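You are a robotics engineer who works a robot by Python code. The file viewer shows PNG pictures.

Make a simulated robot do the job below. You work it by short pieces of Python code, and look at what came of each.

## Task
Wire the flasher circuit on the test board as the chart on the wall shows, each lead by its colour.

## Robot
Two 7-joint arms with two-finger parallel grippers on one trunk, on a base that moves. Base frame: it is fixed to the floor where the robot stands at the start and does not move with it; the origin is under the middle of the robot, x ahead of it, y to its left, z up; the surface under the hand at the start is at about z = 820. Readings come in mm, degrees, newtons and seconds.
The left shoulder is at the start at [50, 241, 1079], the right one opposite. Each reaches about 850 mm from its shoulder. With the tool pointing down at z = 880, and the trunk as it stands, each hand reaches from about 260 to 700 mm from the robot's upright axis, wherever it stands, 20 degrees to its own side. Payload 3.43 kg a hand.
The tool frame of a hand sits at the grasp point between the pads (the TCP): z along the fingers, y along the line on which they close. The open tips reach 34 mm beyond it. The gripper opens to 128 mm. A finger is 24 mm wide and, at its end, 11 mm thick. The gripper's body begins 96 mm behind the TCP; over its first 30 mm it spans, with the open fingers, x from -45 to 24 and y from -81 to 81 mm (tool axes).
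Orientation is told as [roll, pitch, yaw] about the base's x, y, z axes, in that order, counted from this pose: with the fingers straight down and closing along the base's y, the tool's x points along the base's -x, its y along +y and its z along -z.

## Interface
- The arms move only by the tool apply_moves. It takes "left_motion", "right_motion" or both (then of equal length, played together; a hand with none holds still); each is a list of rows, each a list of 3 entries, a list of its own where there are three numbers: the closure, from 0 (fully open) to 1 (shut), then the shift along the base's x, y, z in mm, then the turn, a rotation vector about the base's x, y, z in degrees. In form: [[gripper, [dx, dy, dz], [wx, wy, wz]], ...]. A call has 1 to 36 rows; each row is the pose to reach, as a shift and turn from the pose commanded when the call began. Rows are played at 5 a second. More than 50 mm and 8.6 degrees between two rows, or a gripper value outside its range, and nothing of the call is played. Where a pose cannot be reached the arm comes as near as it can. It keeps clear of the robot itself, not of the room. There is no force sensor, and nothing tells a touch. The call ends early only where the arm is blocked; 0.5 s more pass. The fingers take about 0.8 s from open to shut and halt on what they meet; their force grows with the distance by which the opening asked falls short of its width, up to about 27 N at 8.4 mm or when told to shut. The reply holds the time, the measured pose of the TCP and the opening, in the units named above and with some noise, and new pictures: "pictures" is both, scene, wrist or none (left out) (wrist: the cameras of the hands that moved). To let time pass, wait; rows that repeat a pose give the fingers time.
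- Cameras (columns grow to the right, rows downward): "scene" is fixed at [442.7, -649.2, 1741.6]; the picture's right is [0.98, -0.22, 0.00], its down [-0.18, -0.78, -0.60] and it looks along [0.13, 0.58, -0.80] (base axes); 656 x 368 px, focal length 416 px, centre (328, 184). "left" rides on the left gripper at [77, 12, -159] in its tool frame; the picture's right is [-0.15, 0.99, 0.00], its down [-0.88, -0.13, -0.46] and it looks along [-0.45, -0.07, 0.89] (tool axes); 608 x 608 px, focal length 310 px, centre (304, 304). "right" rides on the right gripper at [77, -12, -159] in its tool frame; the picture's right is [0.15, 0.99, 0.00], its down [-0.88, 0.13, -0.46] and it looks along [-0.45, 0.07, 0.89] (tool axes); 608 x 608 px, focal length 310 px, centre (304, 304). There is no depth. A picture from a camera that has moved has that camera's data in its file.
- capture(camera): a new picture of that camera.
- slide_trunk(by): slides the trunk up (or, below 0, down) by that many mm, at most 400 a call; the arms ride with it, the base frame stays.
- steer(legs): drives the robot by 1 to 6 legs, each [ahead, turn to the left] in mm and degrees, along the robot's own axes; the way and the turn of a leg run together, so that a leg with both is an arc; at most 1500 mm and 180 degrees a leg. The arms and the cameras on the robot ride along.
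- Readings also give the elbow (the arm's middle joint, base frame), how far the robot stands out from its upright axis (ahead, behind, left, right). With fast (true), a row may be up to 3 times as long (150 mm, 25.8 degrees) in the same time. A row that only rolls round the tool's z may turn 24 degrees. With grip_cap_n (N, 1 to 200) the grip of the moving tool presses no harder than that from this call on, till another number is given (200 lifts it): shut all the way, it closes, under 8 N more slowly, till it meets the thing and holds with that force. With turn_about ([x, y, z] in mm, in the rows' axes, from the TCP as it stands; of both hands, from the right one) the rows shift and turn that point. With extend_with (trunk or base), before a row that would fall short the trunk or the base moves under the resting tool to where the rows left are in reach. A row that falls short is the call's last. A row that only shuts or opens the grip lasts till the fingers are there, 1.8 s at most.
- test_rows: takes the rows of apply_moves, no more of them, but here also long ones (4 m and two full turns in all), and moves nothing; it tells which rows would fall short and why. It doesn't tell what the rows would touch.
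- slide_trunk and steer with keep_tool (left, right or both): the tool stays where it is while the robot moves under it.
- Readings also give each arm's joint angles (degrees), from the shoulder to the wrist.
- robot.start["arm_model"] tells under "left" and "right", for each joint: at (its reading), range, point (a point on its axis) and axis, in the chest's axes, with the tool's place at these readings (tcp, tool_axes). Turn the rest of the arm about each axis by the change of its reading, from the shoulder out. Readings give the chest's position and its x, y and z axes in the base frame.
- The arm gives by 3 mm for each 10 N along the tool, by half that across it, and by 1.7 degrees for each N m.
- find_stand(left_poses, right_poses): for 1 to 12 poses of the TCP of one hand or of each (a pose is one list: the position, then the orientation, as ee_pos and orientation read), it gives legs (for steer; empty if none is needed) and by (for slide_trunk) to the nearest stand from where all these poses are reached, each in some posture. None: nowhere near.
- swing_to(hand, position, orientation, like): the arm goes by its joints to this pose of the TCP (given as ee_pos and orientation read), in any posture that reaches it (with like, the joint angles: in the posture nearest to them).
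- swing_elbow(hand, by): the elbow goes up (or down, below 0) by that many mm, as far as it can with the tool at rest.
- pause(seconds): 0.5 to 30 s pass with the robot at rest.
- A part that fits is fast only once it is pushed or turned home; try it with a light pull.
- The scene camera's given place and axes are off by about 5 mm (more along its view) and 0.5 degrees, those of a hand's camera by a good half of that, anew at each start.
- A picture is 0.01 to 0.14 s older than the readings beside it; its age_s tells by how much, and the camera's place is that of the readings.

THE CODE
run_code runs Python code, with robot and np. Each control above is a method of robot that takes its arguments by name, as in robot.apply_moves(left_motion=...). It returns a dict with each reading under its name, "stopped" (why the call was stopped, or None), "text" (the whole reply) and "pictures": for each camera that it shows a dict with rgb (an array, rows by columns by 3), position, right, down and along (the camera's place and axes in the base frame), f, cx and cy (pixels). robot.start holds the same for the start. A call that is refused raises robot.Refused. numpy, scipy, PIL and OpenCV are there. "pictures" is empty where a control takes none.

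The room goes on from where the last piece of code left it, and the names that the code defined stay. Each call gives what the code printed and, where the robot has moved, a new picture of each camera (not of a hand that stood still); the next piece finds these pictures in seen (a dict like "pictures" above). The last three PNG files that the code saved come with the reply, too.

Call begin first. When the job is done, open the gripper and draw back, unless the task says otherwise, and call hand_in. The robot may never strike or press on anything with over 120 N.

Request:
begin()

```text
The code runs in /workdir/runs/start0.
time_s: 0.0
left_ee_pos: [427.1, 105.3, 1096.3]
left_orientation: [-0.1, -0.1, 0.0]
left_opening: 128.4
left_joint angles: [113.4, 24.1, -74.7, 85.5, -68.6, 115.2, -110.8]
left_elbow: [314.4, 348.2, 1198.6]
right_ee_pos: [323.9, -186.0, 1104.7]
right_orientation: [0.0, 0.0, 0.0]
right_opening: 128.0
right_joint angles: [120.1, 43.8, -73.1, 109.8, -53.4, 115.2, -102.1]
right_elbow: [249.8, -446.3, 1202.5]
trunk travel left (down, up): [-250.0, 151.0]
robot x, y, heading: [0.5, -3.2, -0.1]
stands out: [473.0, 280.0, 418.0, 508.0]
chest position: [0.1, 0.7, 1079.2]
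chest axes: [[1.0, 0.0, 0.0], [0.0, 1.0, 0.0], [0.0, 0.0, 1.0]]
at 0 s; pictures: scene, right, left
```

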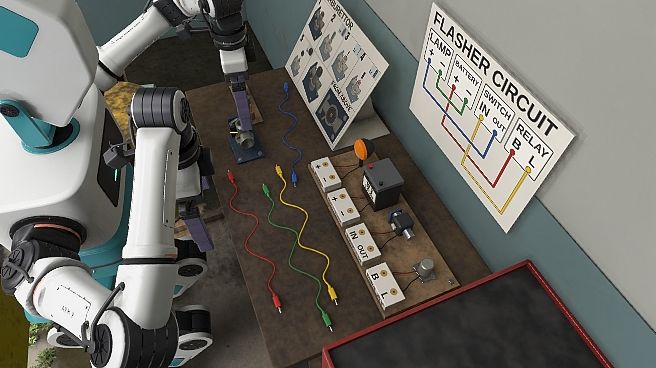

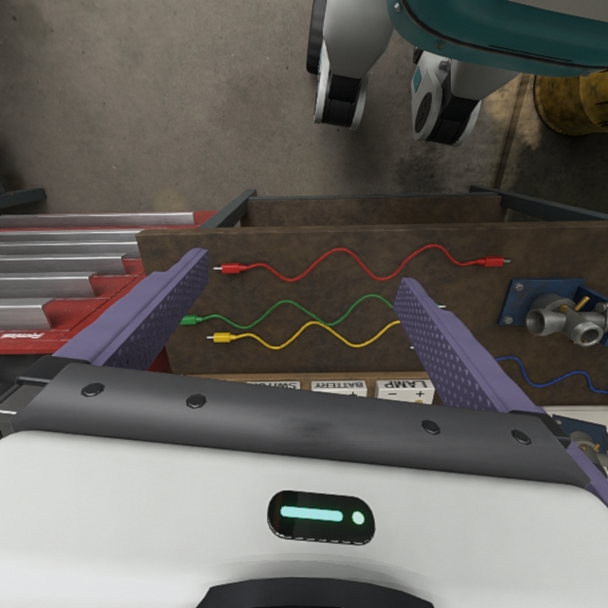

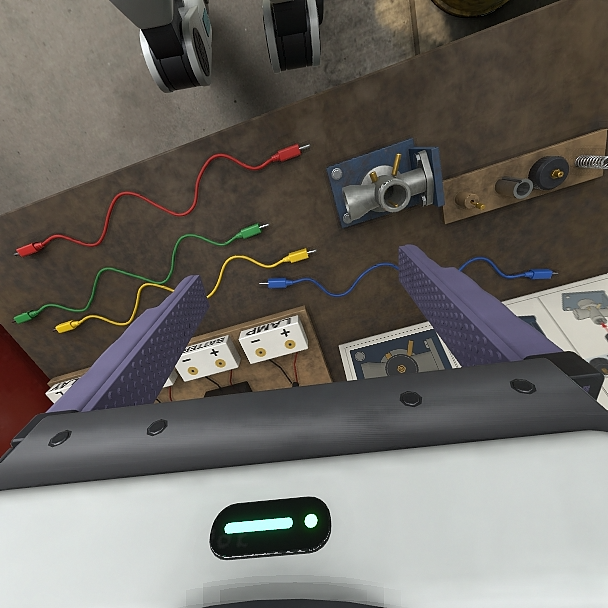

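```python
import numpy as np, cv2, json
from PIL import Image
print(robot.start.keys())
print(robot.start['text'])
P=robot.start['pictures']
for k,v in P.items():
    print(k,{a:b for a,b in v.items() if a!='rgb'})
def up(img,box,s,fn):
    x0,y0,x1,y1=box
    im=Image.fromarray(img[y0:y1,x0:x1]).resize(((x1-x0)*s,(y1-y0)*s),Image.LANCZOS)
    im.save(fn)
up(P['scene']['rgb'],(400,0,590,240),5,'a.png')
up(P['scene']['rgb'],(200,110,480,350),4,'b.png')
print(robot.start['arm_model'])
```

```text
dict_keys(['stopped', 'text', 'time_s', 'left_ee_pos', 'left_orientation', 'left_opening', 'left_joint angles', 'left_elbow', 'right_ee_pos', 'right_orientation', 'right_opening', 'right_joint angles', 'right_elbow', 'trunk travel left (down, up)', 'robot x, y, heading', 'stands out', 'chest position', 'chest axes', 'pictures', 'arm_model'])
time_s: 0.0
left_ee_pos: [427.1, 105.3, 1096.3]
left_orientation: [-0.1, -0.1, 0.0]
left_opening: 128.4
left_joint angles: [113.4, 24.1, -74.7, 85.5, -68.6, 115.2, -110.8]
left_elbow: [314.4, 348.2, 1198.6]
right_ee_pos: [323.9, -186.0, 1104.7]
right_orientation: [0.0, 0.0, 0.0]
right_opening: 128.0
right_joint angles: [120.1, 43.8, -73.1, 109.8, -53.4, 115.2, -102.1]
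right_elbow: [249.8, -446.3, 1202.5]
trunk travel left (down, up): [-250.0, 151.0]
robot x, y, heading: [0.5, -3.2, -0.1]
stands out: [473.0, 280.0, 418.0, 508.0]
chest position: [0.1, 0.7, 1079.2]
chest axes: [[1.0, 0.0, 0.0], [0.0, 1.0, 0.0], [0.0, 0.0, 1.0]]
scene {'position': array([ 442.7, -649.2, 1741.6]), 'right': array([ 0.9752, -0.2213,  0.    ]), 'down': array([-0.1773, -0.7814, -0.5983]), 'along': array([ 0.1324,  0.5834, -0.8013]), 'f': 415.6, 'cx': 328.0, 'cy': 184.0, 'age_s': 0.098}
right {'position': array([ 247.3, -196.5, 1263. ]), 'right': array([-0.1474,  0.9891,  0.0012]), 'down': array([0.8804, 0.1307, 0.4559]), 'along': array([ 0.4507,  0.0683, -0.89  ]), 'f': 310.1, 'cx': 304.0, 'cy': 304.0, 'age_s': 0.033}
left {'position': array([ 350.5,  116.8, 1256.6]), 'right': array([ 1.474e-01,  9.891e-01, -2.000e-04]), 'down': array([ 0.8801, -0.1311,  0.4563]), 'along': array([ 0.4514, -0.0674, -0.8898]), 'f': 310.1, 'cx': 304.0, 'cy': 304.0, 'age_s': 0.046}
{'left': {'at': [113.36, 24.06, -74.68, 85.51, -68.63, 115.16, -110.75], 'range': [[-66.0, 170.0], [-23.0, 147.0], [-147.0, 147.0], [2.0, 144.0], [-164.0, 164.0], [-115.0, 115.0], [-172.0, 172.0]], 'point': [[50.0, 176.7, 0.0], [50.0, 241.1, 0.0], [128.0, 279.1, 33.7], [315.0, 349.9, 120.2], [362.1, 278.2, 167.6], [427.6, 105.6, 254.5], [427.6, 105.6, 199.5]], 'axis': [[0.0, -1.0, 0.0], [-0.3965, 0.0, 0.9181], [-0.8383, -0.4077, -0.362], [0.4813, -0.2413, -0.8427], [-0.3211, 0.846, -0.4256], [0.935, 0.3548, -0.0001], [-0.0001, 0.0005, 1.0]], 'slides': [False, False, False, False, False, False, False], 'tcp': [427.6, 105.5, 18.5], 'tool_axes': [[-1.0, -0.0005, -0.0001], [-0.0005, 1.0, -0.0005], [0.0001, -0.0005, -1.0]]}, 'right': {'at': [120.11, 43.8, -73.14, 109.83, -53.44, 115.16, -102.11], 'range': [[-66.0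, 170.0], [-23.0, 147.0], [-147.0, 147.0], [2.0, 144.0], [-164.0, 164.0], [-115.0, 115.0], [-172.0, 172.0]], 'point': [[50.0, -176.8, 0.0], [50.0, -241.2, 0.0], [108.1, -305.5, 33.7], [252.1, -441.9, 123.9], [285.0, -365.3, 175.6], [323.8, -184.9, 262.4], [323.8, -184.8, 207.4]], 'axis': [[0.0, -1.0, 0.0], [0.5017, 0.0, -0.865], [0.6243, -0.6922, 0.3621], [-0.6538, -0.2093, 0.7271], [0.1904, 0.8845, 0.4259], [-0.9777, 0.2101, 0.0005], [-0.0004, 0.0008, -1.0]], 'slides': [False, False, False, False, False, False, False], 'tcp': [323.8, -184.7, 26.4], 'tool_axes': [[-1.0, 0.0004, 0.0004], [0.0004, 1.0, 0.0008], [-0.0004, 0.0008, -1.0]]}}
at 0 s; pictures: a.png, b.png
```

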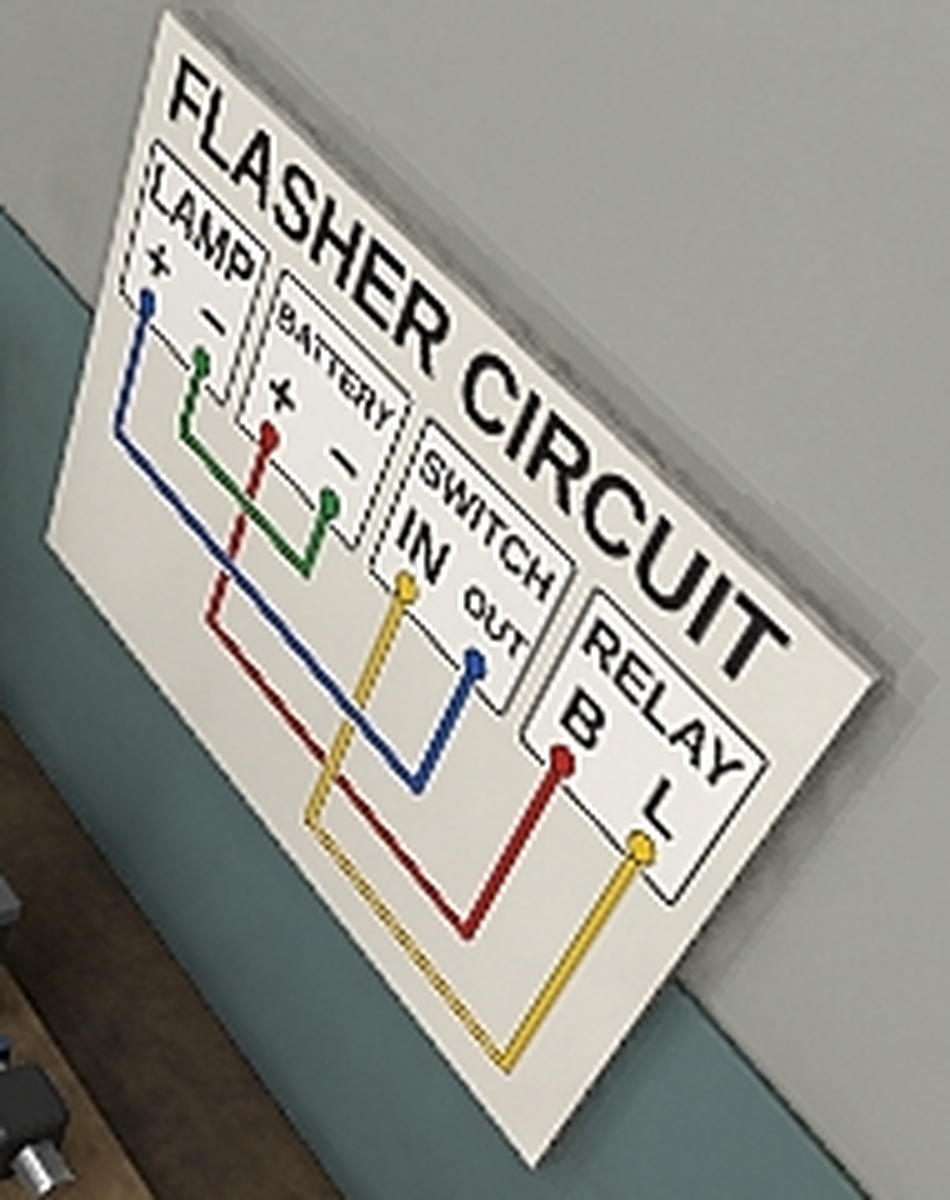

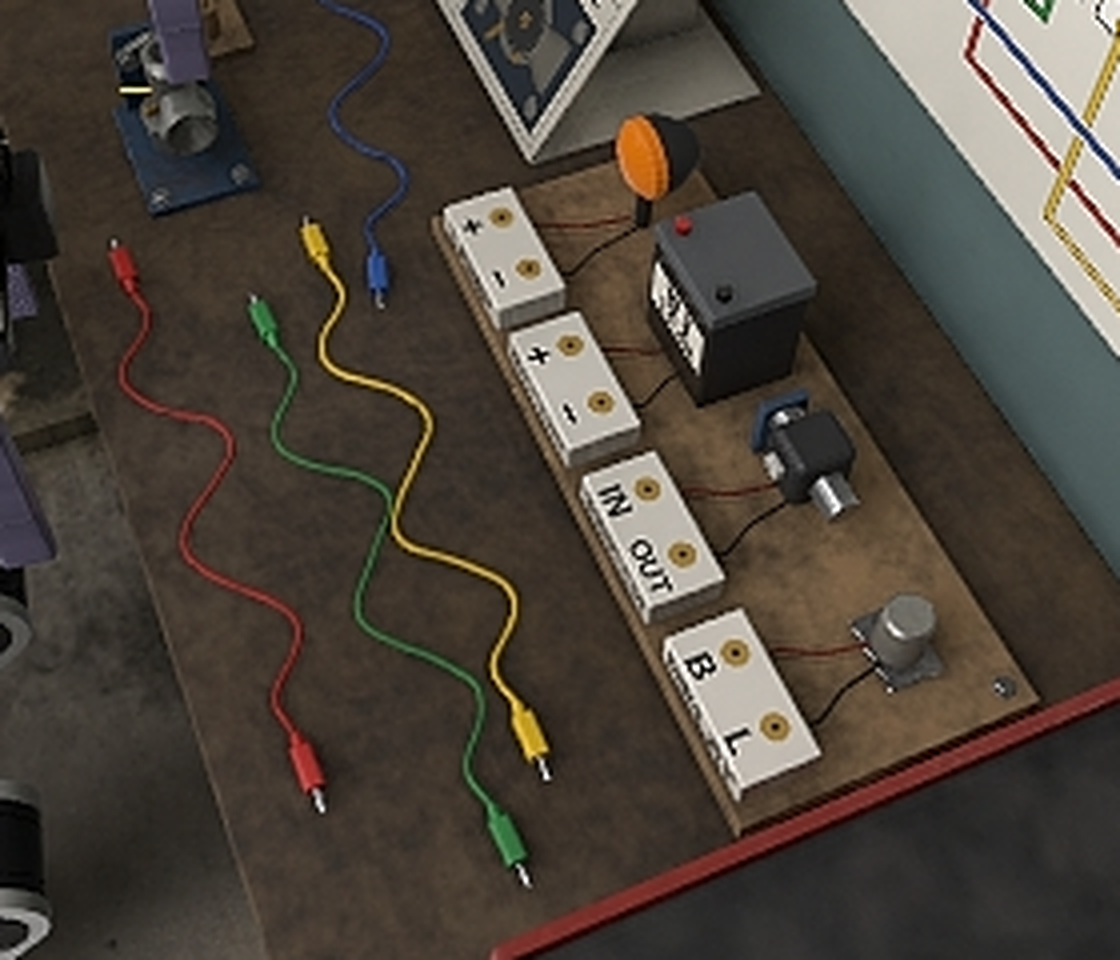

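```python
from scipy.spatial.transform import Rotation as Rot
np.set_printoptions(precision=1,suppress=True)
def ray(c,u,v):
    d=c['along']+c['right']*(u-c['cx'])/c['f']+c['down']*(v-c['cy'])/c['f']
    return np.array(c['position'],float),d/np.linalg.norm(d)
def onz(c,u,v,z):
    o,d=ray(c,u,v); return o+d*(z-o[2])/d[2]
def proj(c,p):
    q=np.array(p,float)-c['position']; w=q@c['along']
    return np.array([c['cx']+c['f']*(q@c['right'])/w,c['cy']+c['f']*(q@c['down'])/w])
def tri(obs):
    A=np.zeros((3,3));b=np.zeros(3)
    for c,u,v in obs:
        o,d=ray(c,u,v);M=np.eye(3)-np.outer(d,d);A+=M;b+=M@o
    p=np.linalg.solve(A,b)
    return p,[np.round(proj(c,p)-[u,v],1) for c,u,v in obs]
S,R_,L_=P['scene'],P['right'],P['left']
print('red L',tri([(S,230.5,176),(R_,493,262),(L_,289,153)]))
print('red R',tri([(S,277,301.5),(R_,231,268),(L_,26,251)]))
print('grn R',tri([(S,327,320),(R_,188,320),(L_,23,317)]))
print('yel R',tri([(S,333,293),(R_,221,338),(L_,64,327)]))
print('yel L',tri([(S,278.5,171),(L_,298,256)]))
print('grn L',tri([(S,266,190),(L_,251,231)]))
print('blue R',tri([(S,294,178),(L_,278,284)]))
print('blue L',tri([(S,286,88),(L_,541,274)]))
print('lamp+',tri([(S,325.3,164.3),(L_,290,344)]))
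print('lamp-',tri([(S,332,177),(L_,261,352)]))
print('bat+',tri([(S,342.5,196),(L_,220,363)]))
for n,(u,v) in dict(bm=(350,210.5),sin=(361.7,232),sout=(370.5,248.5),B=(383.7,273),L=(393.7,291.7)).items(): print(n,onz(S,u,v,865))
for uv in [(322,350),(528,261),(610,365),(420,310),(460,285),(184,92),(265,368)]: print(uv,onz(S,*uv,820),onz(S,*uv,1000))
up(L_['rgb'],(0,130,400,420),3,'a.png')
up(R_['rgb'],(130,220,608,430),3,'b.png')
```

```text
red L (array([349.1,  94.1, 841.8]), [array([ 4.4, -1.4]), array([ 2.4, -3.3]), array([-3.9, -6.2])])
red R (array([ 416.6, -282.1,  840.4]), [array([ 3.5, -3. ]), array([-3.5, -2.1]), array([-1.3, -4.7])])
grn R (array([ 515.3, -346.3,  838. ]), [array([ 2.7, -3.1]), array([-3.4, -1.6]), array([-0.3, -3.4])])
yel R (array([ 540.7, -291.3,  840.6]), [array([ 2.2, -2.4]), array([-2., -1.]), array([-0.9, -3.1])])
yel L (array([476.3,  85.5, 841.1]), [array([ 2.8, -1.9]), array([-3. , -6.1])])
grn L (array([433.6,  28.8, 838.4]), [array([ 2.9, -1.5]), array([-2.8, -6.2])])
blue R (array([513.3,  50.5, 843.2]), [array([ 2.6, -1.9]), array([-2.9, -5.5])])
blue L (array([547.2, 407.1, 859.3]), [array([ 1. , -2.2]), array([-5. , -3.9])])
lamp+ (array([600. ,  54.9, 873.5]), [array([ 1.8, -1.9]), array([-2.5, -4.2])])
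lamp- (array([608.3,   9.3, 872.4]), [array([ 1.9, -2. ]), array([-2.5, -4.3])])
bat+ (array([620.2, -57.1, 872. ]), [array([ 1.9, -1.8]), array([-2.2, -3.8])])
bm [ 623.1 -104.2  865. ]
sin [ 635.1 -170.6  865. ]
sout [ 643.3 -218.3  865. ]
B [ 655.  -284.8  865. ]
L [ 663.3 -332.1  865. ]
(322, 350) [ 484.8 -406.   820. ] [ 476.6 -453.5 1000. ]
(528, 261) [1017.4 -313.6  820. ] [ 905.2 -379.2 1000. ]
(610, 365) [1064.9 -568.5  820. ] [ 943.4 -584.3 1000. ]
(420, 310) [ 718.9 -370.2  820. ] [ 665.  -424.7 1000. ]
(460, 285) [ 831.2 -334.6  820. ] [ 755.3 -396.  1000. ]
(184, 92) [213.6 498.6 820. ] [ 258.4  274.5 1000. ]
(265, 368) [ 361.5 -415.   820. ] [ 377.4 -460.7 1000. ]
at 0 s; pictures: a.png, b.png
```

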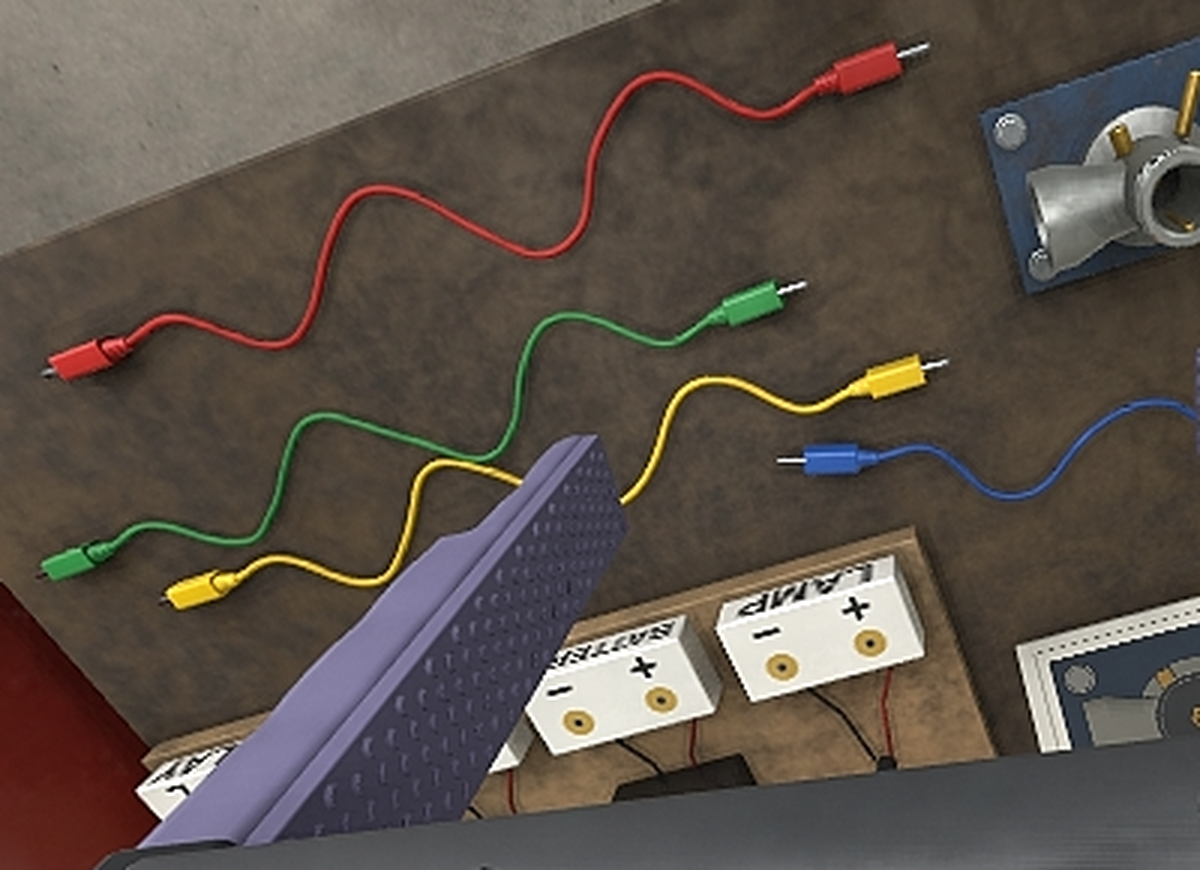

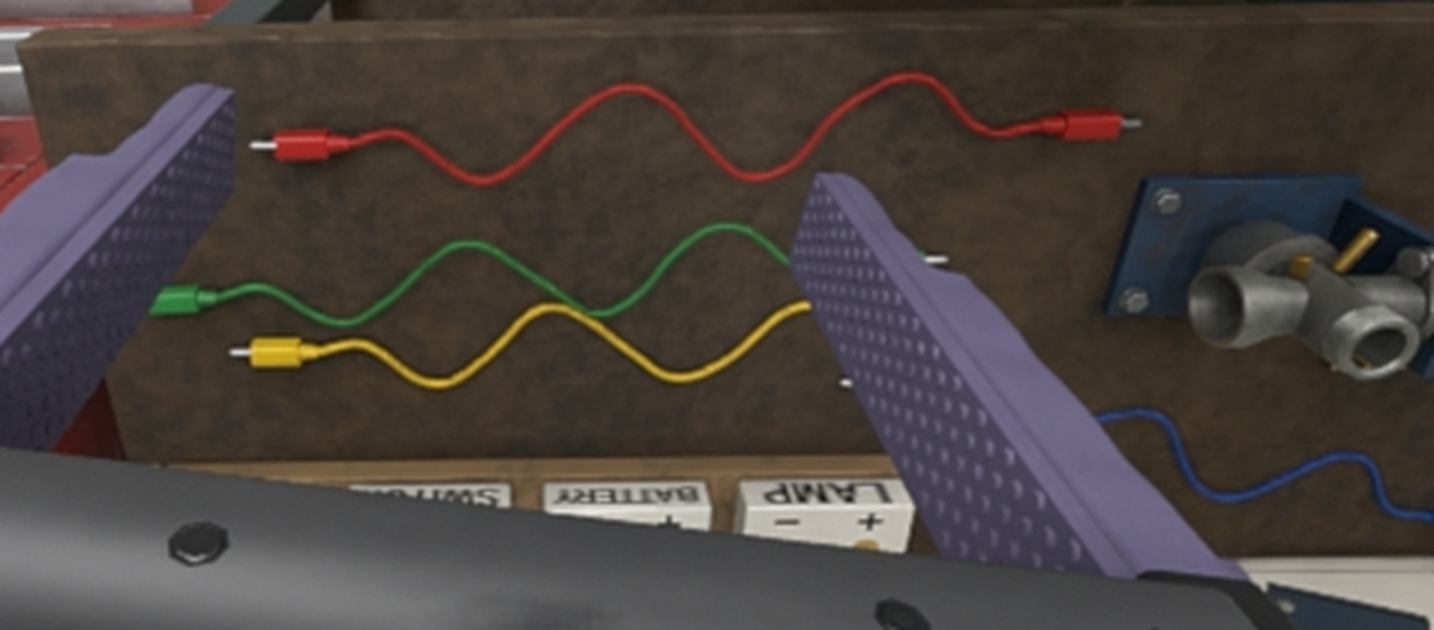

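```python
from scipy.optimize import least_squares
import time
R0=np.diag([-1.,1,-1])
def o2R(o): return Rot.from_euler('xyz',o,degrees=True).as_matrix()@R0
def R2o(R): return Rot.from_matrix(R@R0.T).as_euler('xyz',degrees=True)
def rv(v): return Rot.from_rotvec(np.array(v,float),degrees=True).as_matrix()
def unit(v): v=np.array(v,float); return v/np.linalg.norm(v)
AM=robot.start['arm_model']
ST=dict(robot.start)
def fk(h,q,chest=None,pts=False):
    m=AM[h]; R=np.eye(3); t=np.zeros(3); out=[]
    for i in range(7):
        p=np.array(m['point'][i]);a=unit(m['axis'][i])
        out.append(R@p+t)
        Ri=rv(a*(q[i]-m['at'][i])); ti=p-Ri@p
        t=R@ti+t;R=R@Ri
    C=np.array(ST['chest position'] if chest is None else chest); A=np.array(ST['chest axes']).T
    pos=A@(R@np.array(m['tcp'])+t)+C; Rt=A@R@np.array(m['tool_axes']).T
    if pts: return pos,Rt,[A@o+C for o in out]
    return pos,Rt
def ik(h,pos,R,q0,chest=None,w=0.02):
    rg=np.array(AM[h]['range']); q0=np.clip(np.array(q0,float),rg[:,0]+1,rg[:,1]-1)
    def f(q):
        p,Rt=fk(h,q,chest)
        return np.r_[p-pos,Rot.from_matrix(Rt@R.T).as_rotvec(degrees=True)*3,w*(q-rg.mean(1))/(rg[:,1]-rg[:,0])*200]
    r=least_squares(f,q0,bounds=(rg[:,0],rg[:,1]),max_nfev=60)
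    return r.x,np.linalg.norm(r.fun[:6])
def pickR(a,th):
    a=unit([a[0],a[1],0]);n=np.array([0,0,1.]);s,c=np.sin(np.radians(th)),np.cos(np.radians(th))
    z=s*a-c*n;x=c*a+s*n
    return np.c_[x,np.cross(z,x),z]
def insR(hd,th):
    # hd: horizontal heading of fingers (deg); plug axis straight down
    n=-np.array([np.cos(np.radians(hd)),np.sin(np.radians(hd)),0]);a=np.array([0,0,-1.]);s,c=np.sin(np.radians(th)),np.cos(np.radians(th))
    z=s*a-c*n;x=c*a+s*n
    return np.c_[x,np.cross(z,x),z]
t0=time.time()
aL=np.array([-0.17,0.98,0]);aR=-aL
plugs=dict(redL=((349,94),aL),grnL=((434,29),aL),yelL=((476,85),aL),bluL=((460,430),aL),redR=((417,-282),aR),grnR=((515,-346),aR),yelR=((541,-291),aR),bluR=((513,50),aR))
for h in ['left','right']:
    for n,(p,a) in plugs.items():
        R=pickR(a,45);pos=np.r_[p,835]-R[:,2]*28
        q,e=ik(h,pos,R,AM[h]['at'])
        print(h,n,round(e,1),q,fk(h,q,pts=True)[2][3])
    for n,p in dict(lp=(600,55),bm=(623,-104),L=(663,-332)).items():
        R=insR(9,45);pos=np.r_[p,890]-R[:,2]*28
        q,e=ik(h,pos,R,AM[h]['at'])
        print(h,n,round(e,1),q,fk(h,q,pts=True)[2][3])
print(time.time()-t0)
```

```text
left redL 0.0 [  98.6   -5.5 -109.6   86.4  -73.   115.  -171.2] [ 354.4  193.5 1118.5]
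left grnL 48.1 [  95.9  -13.7 -106.4   67.8  -83.6  115.  -172. ] [ 345.8  149.9 1103.8]
left yelL 62.9 [  95.4   -5.1 -106.3   73.   -90.   115.  -172. ] [ 356.3  195.  1102.3]
left bluL 82.2 [ 118.2   29.6 -147.   111.  -103.    91.5 -172. ] [ 300.4  385.3 1194.5]
left redR 0.0 [  80.    -3.9  -89.8   83.8 -107.5   45.3   10.6] [ 353.4  200.9 1026. ]
left grnR 5.7 [ 81.9 -23.  -90.   39.9 -80.   42.6 -24.7] [ 324.9  102.3 1040.3]
left yelR 0.0 [ 82.1 -15.  -88.4  44.7 -78.   45.8 -28.9] [ 341.6  142.  1039.2]
left bluR 0.0 [ 68.9  44.8 -71.5  96.8 -78.5  57.2 -37.9] [ 269.9  446.9 1001. ]
left lp 0.0 [ 100.3   17.1 -102.3   99.5 -127.2   82.3  -82.7] [ 348.1  314.1 1129.1]
left bm 0.0 [ 101.3  -14.5 -106.4   63.4 -117.4   77.   -86.2] [ 340.9  145.8 1131.6]
left L 116.8 [  85.4  -23.   -90.    48.6 -140.6   54.   -95. ] [ 326.8  102.3 1056.9]
right redL 0.0 [ 73.7  31.  -82.9 113.5 -86.6  52.  -23.9] [ 315.8 -382.9 1004.2]
right grnL 0.0 [ 72.6  35.9 -77.4  98.5 -72.6  60.3 -46.6] [ 301.9 -406.3 1004.7]
right yelL 0.0 [ 77.   23.4 -81.4  83.2 -69.6  59.3 -49.8] [ 335.7 -345.2 1016.2]
right bluL 61.6 [ 77.8 -23.  -90.   47.1 -75.7  35.3 -39.5] [ 321.4 -101.  1020.7]
right redR 49.5 [ 127.8    3.  -147.   124.1  -90.9   76.7 -172. ] [ 305.4 -245.7 1256. ]
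right grnR 89.6 [ 118.6   16.7 -147.   113.4 -109.6   85.  -172. ] [ 321.4 -319.3 1208.2]
right yelR 92.4 [ 119.6    8.  -147.   108.  -104.8   79.3 -172. ] [ 326.7 -272.6 1216.9]
right bluR 111.2 [ 105.9  -23.  -118.6   71.5  -90.8   94.5 -172. ] [ 320.5 -103.2 1146.5]
right lp 0.0 [  99.2    8.1 -101.    92.1 -126.8   71.2  -94.8] [ 356.3 -265.  1125. ]
right bm 0.0 [  88.3   35.9  -88.4  105.  -131.8   70.  -112.8] [ 312.7 -406.2 1072.1]
right L 0.0 [  70.7   59.7  -64.3   94.1 -117.6   58.1 -153.7] [ 215.3 -499.  1030.5]
3.3257317543029785
at 0 s; pictures: none, as the robot has not moved
```

```python
SHOTS=[]
def upd(r):
    for k,v in r.items():
        if k not in('pictures','text'): ST[k]=v
    if r.get('stopped'): print('STOPPED:',r['stopped'],'\n',r['text'])
    return r
def pose(h): return np.array(ST[h+'_ee_pos'],float),o2R(ST[h+'_orientation'])
GR={'left':0.,'right':0.}
CMD={h:pose(h) for h in GR}
def mkrows(h,wps,step=30,astep=6):
    p0,Rs=CMD[h]; rows=[];pp,Rp=p0,Rs;gp=GR[h]
    for w in wps:
        p=np.array(w[0],float);R=Rp if w[1] is None else w[1];g=w[2] if len(w)>2 else gp
        dr=Rot.from_matrix(R@Rp.T).as_rotvec(degrees=True)
        n=max(1,int(np.ceil(max(np.linalg.norm(p-pp)/step,np.linalg.norm(dr)/astep))))
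        for i in range(1,n+1):
            s=i/n
            rows.append((g,pp+(p-pp)*s,rv(dr*s)@Rp))
        pp,Rp,gp=p,R,g
    return rows
def rel(h,rows):
    p0,Rs=CMD[h]
    return [[float(g),[float(x) for x in p-p0],[float(x) for x in Rot.from_matrix(R@Rs.T).as_rotvec(degrees=True)]] for g,p,R in rows]
def show(h):
    p,R=pose(h)
    print(h,'pos',p,'ori',ST[h+'_orientation'],'err',p-CMD[h][0],np.round(Rot.from_matrix(R@CMD[h][1].T).as_rotvec(degrees=True),1),'open',ST[h+'_opening'],'q',ST[h+'_joint angles'],'elb',ST[h+'_elbow'],'chest',ST['chest position'])
def path(h,wps,step=30,astep=6,quiet=False,**kw):
    rows=mkrows(h,wps,step,astep)
    while rows:
        ch,rows=rows[:36],rows[36:]
        r=upd(robot.apply_moves(**{h+'_motion':rel(h,ch)},pictures='none',**kw))
        GR[h]=ch[-1][0]
        p,R=pose(h)
        if r['stopped'] or np.linalg.norm(p-ch[-1][1])>8:
            print('SHORT',r['text']);CMD[h]=(p,R);raise RuntimeError('short')
        CMD[h]=(ch[-1][1],ch[-1][2])
    if not quiet: show(h)
    return r
def go(h,p,R=None,g=None,**kw):
    return path(h,[(p,R,GR[h] if g is None else g)],**kw)
def test(h,wps):
    rows=mkrows(h,wps,1000,25)
    r=robot.test_rows(**{h+'_motion':rel(h,rows)});print(r['text']);return r
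def snap(cam,tag=None):
    r=robot.capture(camera=cam);upd(r);c=dict(r['pictures'][cam]);c['cam']=cam;c['tag']=tag
    c['pose']={h:pose(h) for h in GR};c['id']=len(SHOTS);SHOTS.append(c);return c
def save(c,fn,box=None,s=1):
    img=c['rgb']
    if box is None: box=(0,0,img.shape[1],img.shape[0])
    up(img,box,s,fn)
test('right',[((560,-170,1105),o2R([0,0,0]))])
go('right',(560,-170,1105),o2R([0,0,0]))
r=robot.capture(camera='right');print(r.keys());print(r['text'])
c=snap('right');save(c,'a.png',s=2)
```

```text
every row is in reach
right pos [ 560.4 -168.  1103.2] ori [0.1, 0.3, 0.0] err [ 0.4  2.  -1.8] [ 0.1  0.3 -0. ] open 128.0 q [122.0, 14.4, -103.1, 45.0, -64.2, 108.7, -148.7] elb [312.7, -299.2, 1237.3] chest [0.3, -0.1, 1077.6]
dict_keys(['stopped', 'text', 'taken', 'pictures'])
taken
at 2 s; pictures: scene, right, a.png
```

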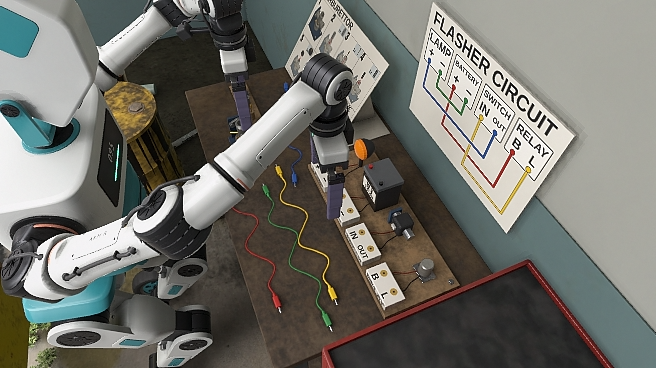

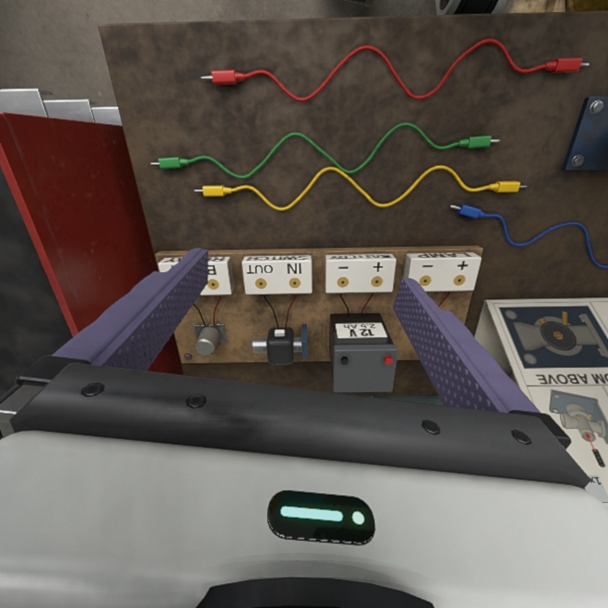

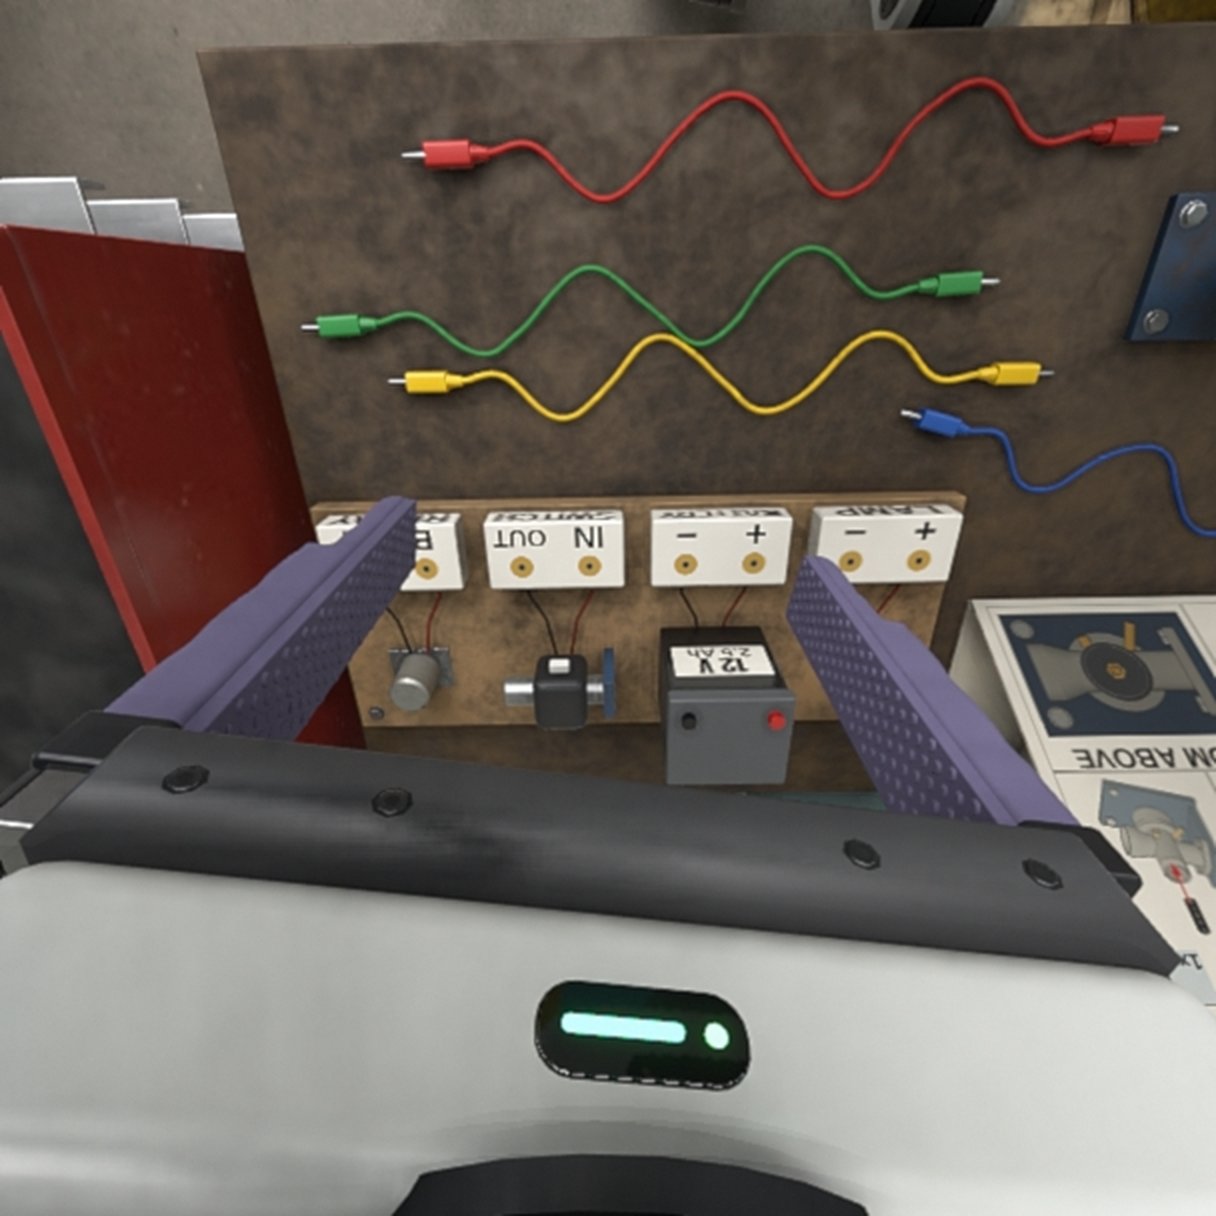

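```python
c0=SHOTS[0]
print({k:v for k,v in c0.items() if k not in('rgb','pose')})
np.set_printoptions(precision=2,suppress=True)
print('chest corner',tri([(S,323,350),(c0,1,114)]))
print('batt red',tri([(S,370.6,166.3),(c0,388,360)]))
print('relay top',tri([(S,427.5,264),(c0,205,346)]))
print('table corner',tri([(R_,137,233),(c0,99,26)]))
print('redL',tri([(R_,493,262),(c0,568.5,65)]))
print('redR',tri([(R_,231,268),(c0,223.5,77)]))
print('yelR',tri([(R_,221,338),(c0,213.5,190.5)]))
print('lamp+',tri([(L_,290,344),(c0,459.5,280)]))
print('lamp-',tri([(L_,261,352),(c0,425,280.5)]))
print('bat+',tri([(L_,220,363),(c0,377,281.5)]))
print('poster corner',tri([(S,333,150),(c0,485,300),(L_,339,346)]))
print('carb top',tri([(R_,587,334),(L_,393,193)]))
for uv in [(390,66),(333,150)]: print([onz(S,*uv,z) for z in (830,950,1050,1100)])
```

```text
{'position': array([ 483.7, -181.1, 1262.3]), 'right': array([-0.1,  1. ,  0. ]), 'down': array([0.9, 0.1, 0.5]), 'along': array([ 0.4,  0.1, -0.9]), 'f': 310.1, 'cx': 304.0, 'cy': 304.0, 'age_s': 0.03, 'cam': 'right', 'tag': None, 'id': 0}
chest corner (array([ 488.72, -440.87,  950.72]), [array([ 4.3, -1. ]), array([ -2.3, -11. ])])
batt red (array([683.66, -55.03, 970.97]), [array([ 0.6, -1.5]), array([-2. , -2.8])])
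relay top (array([ 759.87, -288.41,  879.38]), [array([ 1.6, -1.7]), array([-1.1, -3.5])])
table corner (array([ 397.41, -423.78,  809.59]), [array([-1.4,  0. ]), array([1.9, 0.4])])
redL (array([357.83, 102.91, 828.14]), [array([0.4, 0.1]), array([-0.6,  0. ])])
redR (array([ 425.8 , -281.39,  824.13]), [array([-0.9, -0. ]), array([1.1, 0.2])])
yelR (array([ 552.2 , -291.28,  826.33]), [array([-0.1, -0. ]), array([0.1, 0. ])])
lamp+ (array([613.73,  56.21, 865.49]), [array([0.1, 0.3]), array([-0.1, -0.3])])
lamp- (array([621.65,   9.45, 865.34]), [array([0.1, 0.1]), array([-0. , -0.1])])
bat+ (array([631.07, -57.16, 868.61]), [array([0.2, 0.4]), array([-0.1, -0.5])])
poster corner (array([642.49, 126.49, 838.76]), [array([ 3., -1.]), array([ 3.7, -3.3]), array([-2.5, -1.9])])
carb top (array([408.08, 200.05, 922.59]), [array([ 0.6, -0.6]), array([-0.2,  1. ])])
[array([916.56, 465.7 , 830.  ]), array([854.18, 318.94, 950.  ]), array([ 802.2 ,  196.64, 1050.  ]), array([ 776.21,  135.49, 1100.  ])]
[array([634.92, 131.92, 830.  ]), array([609.61,  29.09, 950.  ]), array([ 588.53,  -56.59, 1050.  ]), array([ 577.98,  -99.44, 1100.  ])]
at 2 s; pictures: none, as the robot has not moved
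```

```python
def toolR(yaw,pitch=0,roll=0):
    # pitch>0: fingers lean forward along heading
    return rv([0,0,yaw])@rv([0,-pitch,0])@rv([roll,0,0])@R0
views=[((590,-170,1020),toolR(0,0)),((600,-260,980),toolR(10,15)),((590,-150,950),toolR(10,30)),((580,-40,950),toolR(10,30)),((580,-60,980),toolR(45,10)),((580,-200,1000),toolR(40,10))]
test('right',views)
print(ST['left_ee_pos'],ST['left_elbow'])
test('left',[((400,260,1120),toolR(0))])
```

```text
right hand would fall short: row 7 (row 7: joint 7 at its end (1 is at the shoulder); short by 133.0 mm and 4.0 degrees; another posture of the arm reaches the last pose; with extend_with the robot looks for a place from which the rows are in reach)
[427.0, 105.2, 1096.4] [314.4, 348.2, 1198.6]
every row is in reach
at 2 s; pictures: scene
```

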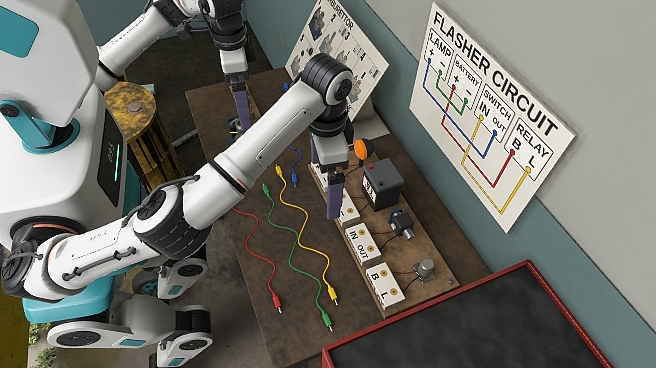

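```python
p,R=fk('right',ST['right_joint angles']);print(p,R2o(R),pose('right')[0])
q=ST['right_joint angles']
for p,R in views:
    q,e=ik('right',np.array(p),R,q);print(p,R2o(R),q,e)
```

```text
[ 560.57 -168.36 1102.99] [ 0.16  0.29 -0.  ] [ 560.4 -168.  1103.2]
(590, -170, 1020) [0. 0. 0.] [ 107.29   16.63  -87.56   48.43  -82.23  106.44 -146.73] 0.04740821021214188
(600, -260, 980) [ -0. -15.  10.] [  99.61   39.98  -81.19   75.33  -93.11   92.81 -154.69] 0.01760209885983152
(590, -150, 950) [  0. -30.  10.] [  96.71   37.81  -85.23   96.5  -106.43   78.53 -129.98] 0.012090234083422443
(580, -40, 950) [  0. -30.  10.] [ 103.22   21.04  -93.56   90.56 -103.92   76.18 -117.78] 0.012648448047740143
(580, -60, 980) [  0. -10.  45.] [  98.76   15.02  -78.48   65.85  -89.93   95.48 -172.  ] 5.898721073314445
(580, -200, 1000) [  0. -10.  40.] [  99.57   34.05  -76.78   76.64  -89.99   98.65 -172.  ] 18.551851296784726
at 2 s; pictures: none, as the robot has not moved
```

```python
views=[((590,-170,1020),toolR(0,0)),((600,-260,985),toolR(10,15)),((590,-150,955),toolR(10,30)),((580,-40,955),toolR(10,30)),((580,-60,1000),toolR(-30,5)),((570,-170,1030),toolR(-70,-15)),((560,-150,1040),toolR(-80,-35)),((570,-200,1000),toolR(-25,15))]
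test('right',views)
q=ST['right_joint angles']
for p,R in views:
    q,e=ik('right',np.array(p),R,q);print(p,q,round(e,1))
go('left',(400,260,1120),toolR(0))
for p,R in views[:4]:
    go('right',p,R);robot.pause(seconds=0.5);c=snap('right','cal')
save(SHOTS[2],'a.png',s=2);save(SHOTS[3],'b.png',s=2)
```

```text
every row is in reach
(590, -170, 1020) [ 107.29   16.63  -87.56   48.43  -82.23  106.44 -146.73] 0.0
(600, -260, 985) [ 100.16   39.75  -81.15   74.89  -92.85   93.28 -154.86] 0.0
(590, -150, 955) [  97.25   37.7   -85.05   96.26 -105.93   78.94 -130.2 ] 0.0
(580, -40, 955) [ 103.71   20.98  -93.35   90.31 -103.38   76.51 -118.08] 0.0
(580, -60, 1000) [ 107.56    5.14  -91.04   50.53  -81.63  100.25 -104.37] 0.0
(570, -170, 1030) [104.63  22.82 -80.78  49.86 -73.49 107.2  -76.7 ] 0.0
(560, -150, 1040) [ 97.48  30.64 -70.77  56.15 -63.46 100.27 -64.89] 0.0
(570, -200, 1000) [ 106.74   31.47  -88.13   80.13  -92.17   98.59 -107.44] 0.0
left pos [ 398.2  261.1 1122.3] ori [-0.2, -0.1, 0.0] err [-1.8  1.1  2.3] [-0.2 -0.1 -0. ] open 128.4 q [139.6, 47.3, -105.1, 93.4, -55.1, 109.7, -132.2] elb [198.8, 458.4, 1246.5] chest [0.4, -0.1, 1077.8]
right pos [ 589.6 -167.9 1019. ] ori [0.0, 0.1, 0.0] err [-0.4  2.1 -1. ] [0.  0.1 0. ] open 128.0 q [113.8, 15.7, -104.3, 48.2, -67.9, 99.8, -148.4] elb [332.2, -306.5, 1194.8] chest [0.3, 0.0, 1077.8]
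right pos [ 600.1 -257.2  984.8] ori [-0.1, -15.1, 10.1] err [ 0.1  2.8 -0.2] [-0.1 -0.1  0.1] open 128.0 q [115.3, 38.7, -106.9, 75.1, -77.2, 80.7, -155.6] elb [283.8, -420.5, 1180.5] chest [0.2, 0.7, 1079.1]
right pos [ 588.8 -147.6  955. ] ori [0.1, -29.9, 9.9] err [-1.2  2.4  0. ] [ 0.1  0.1 -0.1] open 128.0 q [115.4, 35.5, -109.8, 96.2, -93.5, 64.0, -127.1] elb [289.9, -405.6, 1184.1] chest [-0.0, -0.4, 1079.0]
right pos [579.  -38.4 955.3] ori [0.1, -29.8, 9.9] err [-1.   1.6  0.3] [ 0.1  0.2 -0.1] open 128.0 q [113.8, 19.0, -106.6, 90.1, -94.1, 67.0, -116.2] elb [327.3, -325.7, 1194.0] chest [-0.0, -0.6, 1079.0]
at 11 s; pictures: scene, right, left, a.png, b.png
```

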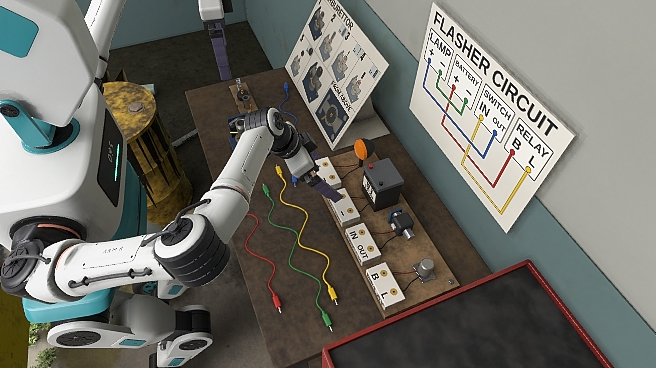

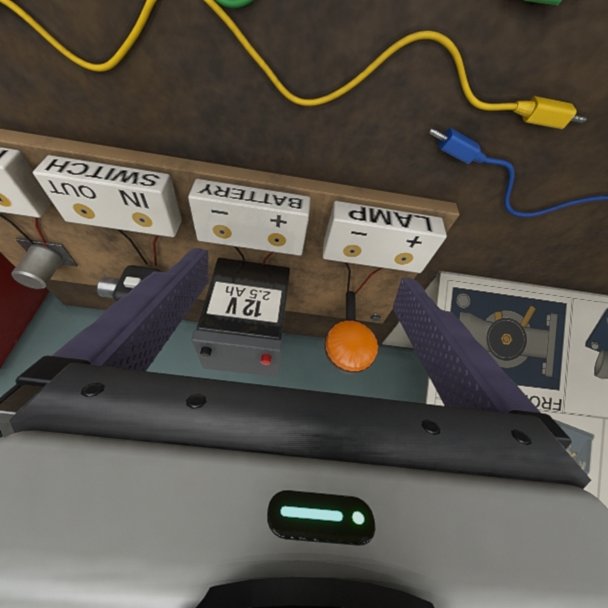

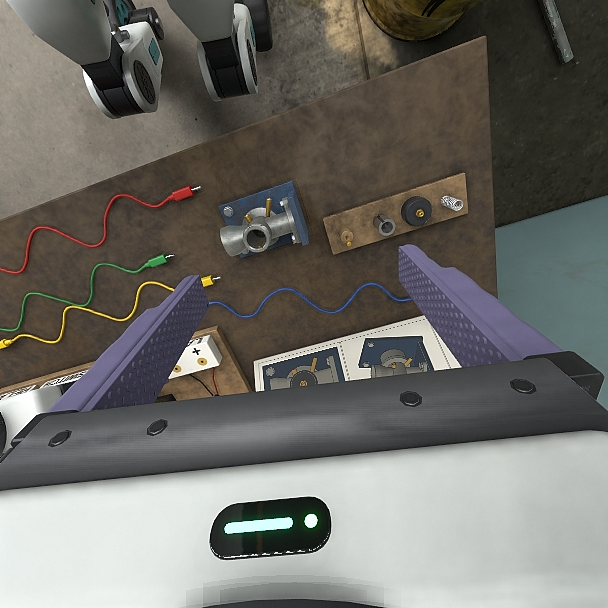

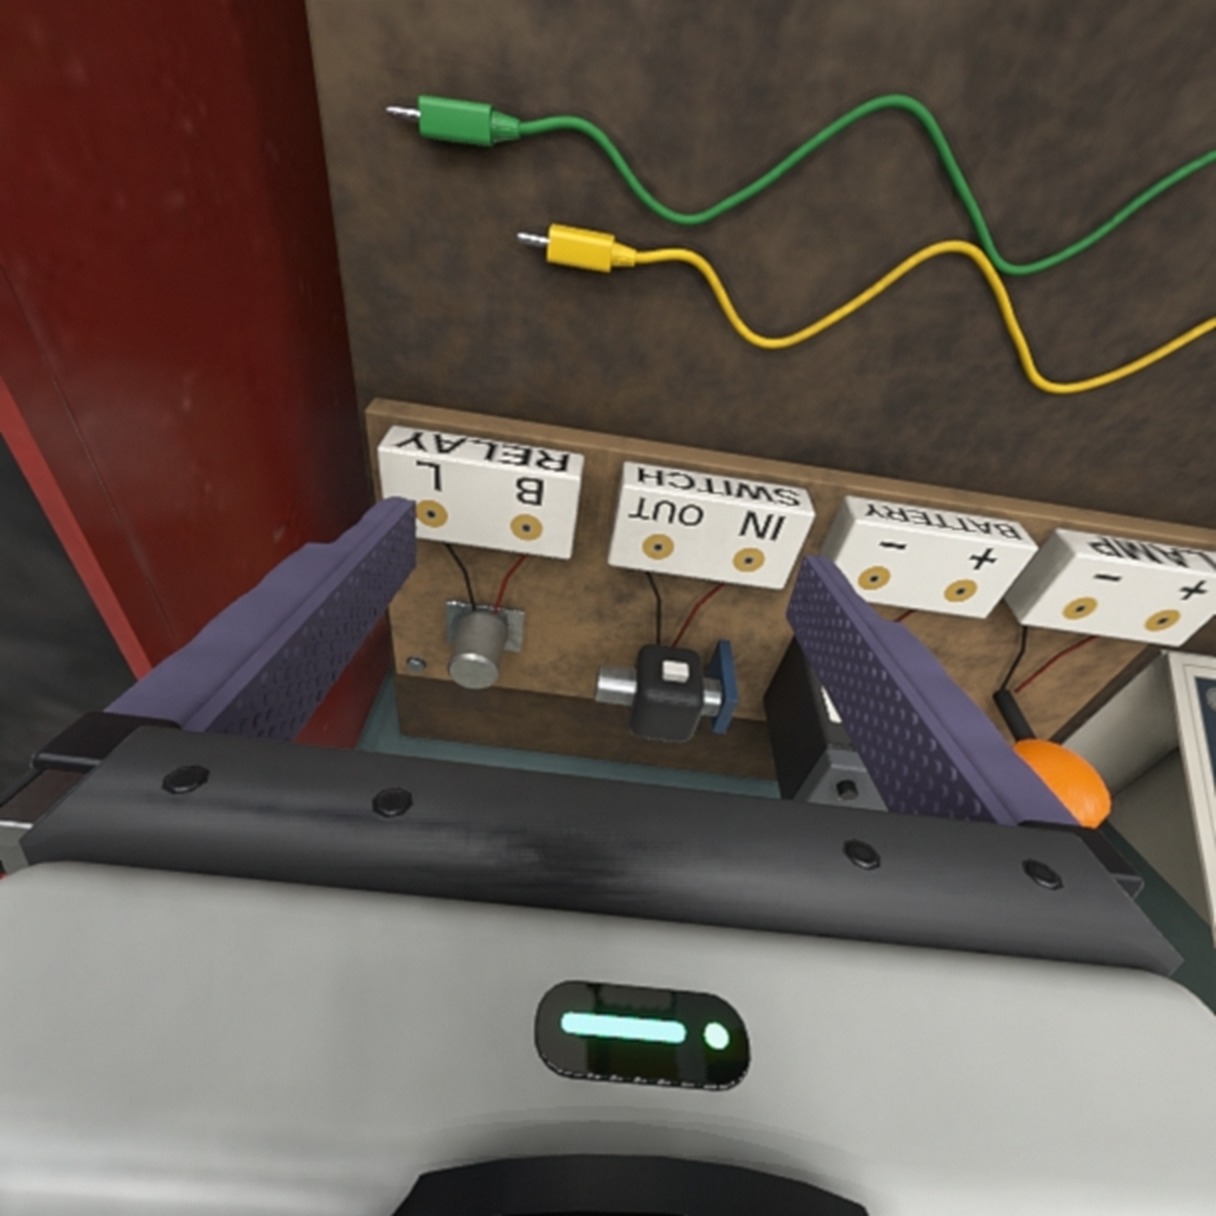

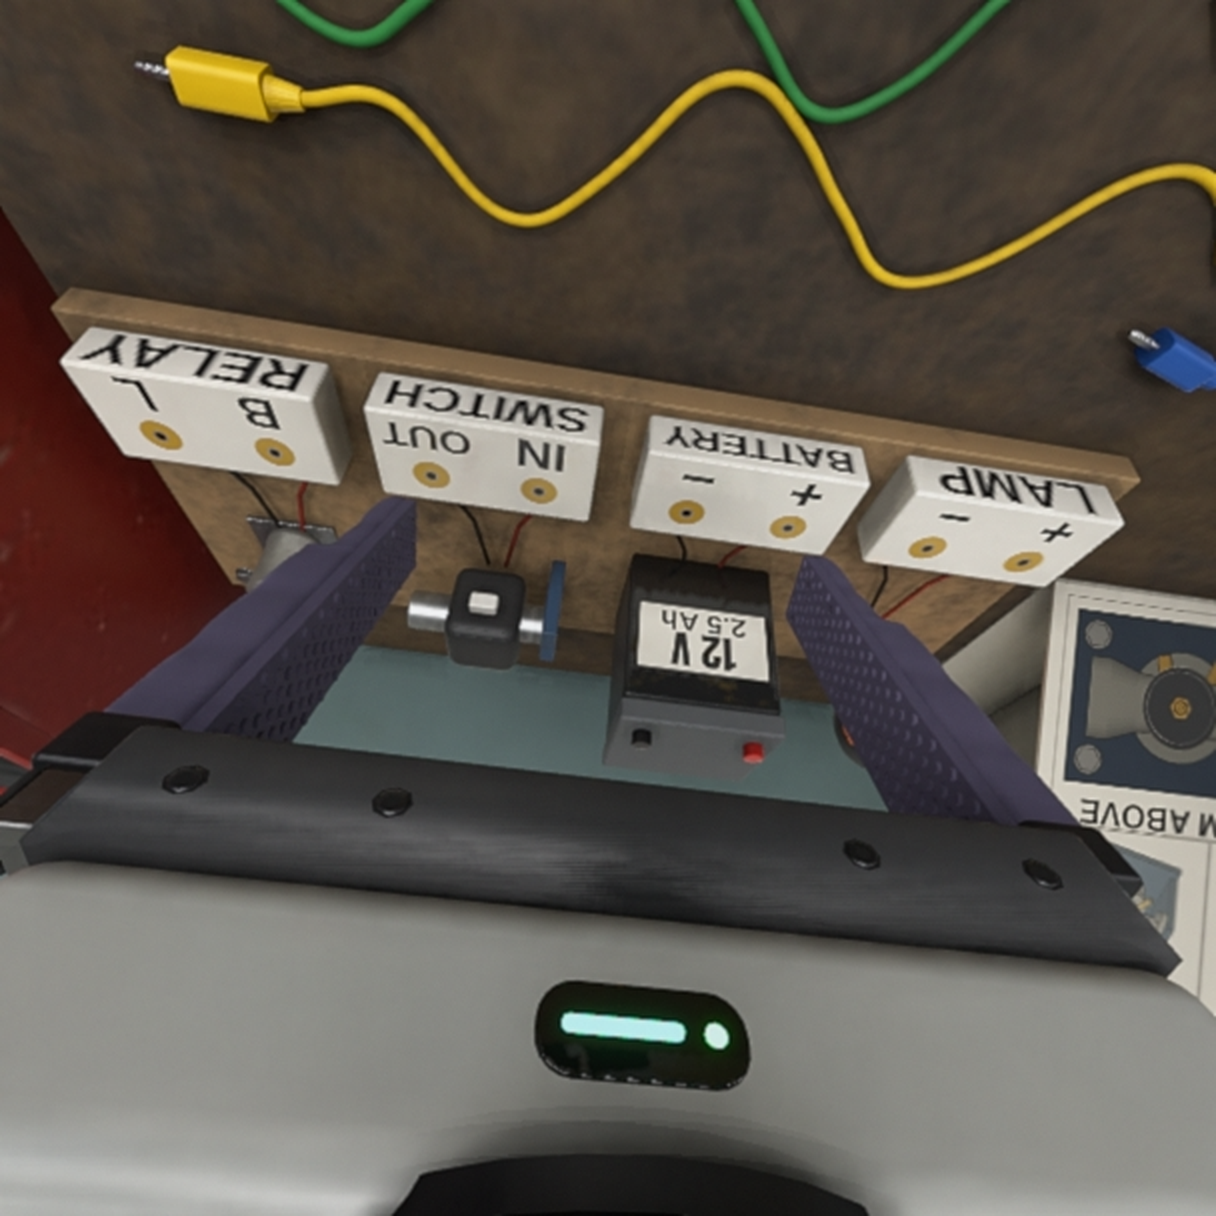

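```python
def settle(t=0.5): return upd(robot.pause(seconds=t))
for p,R in views[4:]:
    go('right',p,R);settle();c=snap('right','cal')
save(SHOTS[6],'a.png',s=1);save(SHOTS[7],'b.png',s=1)
for i in range(3):
    settle();print(pose('right')[0],ST['right_orientation'],snap('right')['position'])
```

```text
right pos [ 579.6  -58.  1000.2] ori [0.1, -4.7, -30.4] err [-0.4  2.   0.2] [ 0.2  0.2 -0.4] open 128.0 q [113.1, 4.2, -103.7, 50.2, -69.5, 94.6, -105.7] elb [336.3, -246.6, 1192.6] chest [-0.1, -0.5, 1078.6]
right pos [ 570.3 -167.2 1030.8] ori [-0.1, 14.9, -70.0] err [0.3 2.8 0.8] [-0.1  0.1  0. ] open 128.0 q [112.7, 22.4, -100.2, 49.6, -58.0, 100.3, -79.8] elb [324.7, -340.1, 1188.8] chest [-0.1, -0.2, 1078.6]
right pos [ 559.4 -148.4 1042.5] ori [0.1, 35.1, -80.4] err [-0.6  1.6  2.5] [ 0.1 -0.1 -0.5] open 128.0 q [108.7, 32.0, -95.0, 56.6, -45.7, 91.9, -70.2] elb [307.8, -389.2, 1161.7] chest [-0.1, -0.5, 1078.8]
right pos [ 569.8 -200.1 1000.9] ori [0.2, -15.0, -25.2] err [-0.2 -0.1  0.9] [ 0.2 -0.1 -0.1] open 128.0 q [117.5, 30.3, -105.4, 80.1, -80.9, 88.6, -107.9] elb [300.2, -380.5, 1202.5] chest [0.7, -0.1, 1080.9]
[ 570.1 -199.1 1001.1] [0.2, -15.1, -25.2] [ 461.1 -160.7 1134.2]
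[ 570.1 -199.1 1001.1] [0.2, -15.0, -25.2] [ 461.1 -160.7 1134.2]
[ 570.1 -199.1 1001.1] [0.2, -15.0, -25.2] [ 461.1 -160.8 1134.2]
at 23 s; pictures: scene, right, a.png, b.png
```

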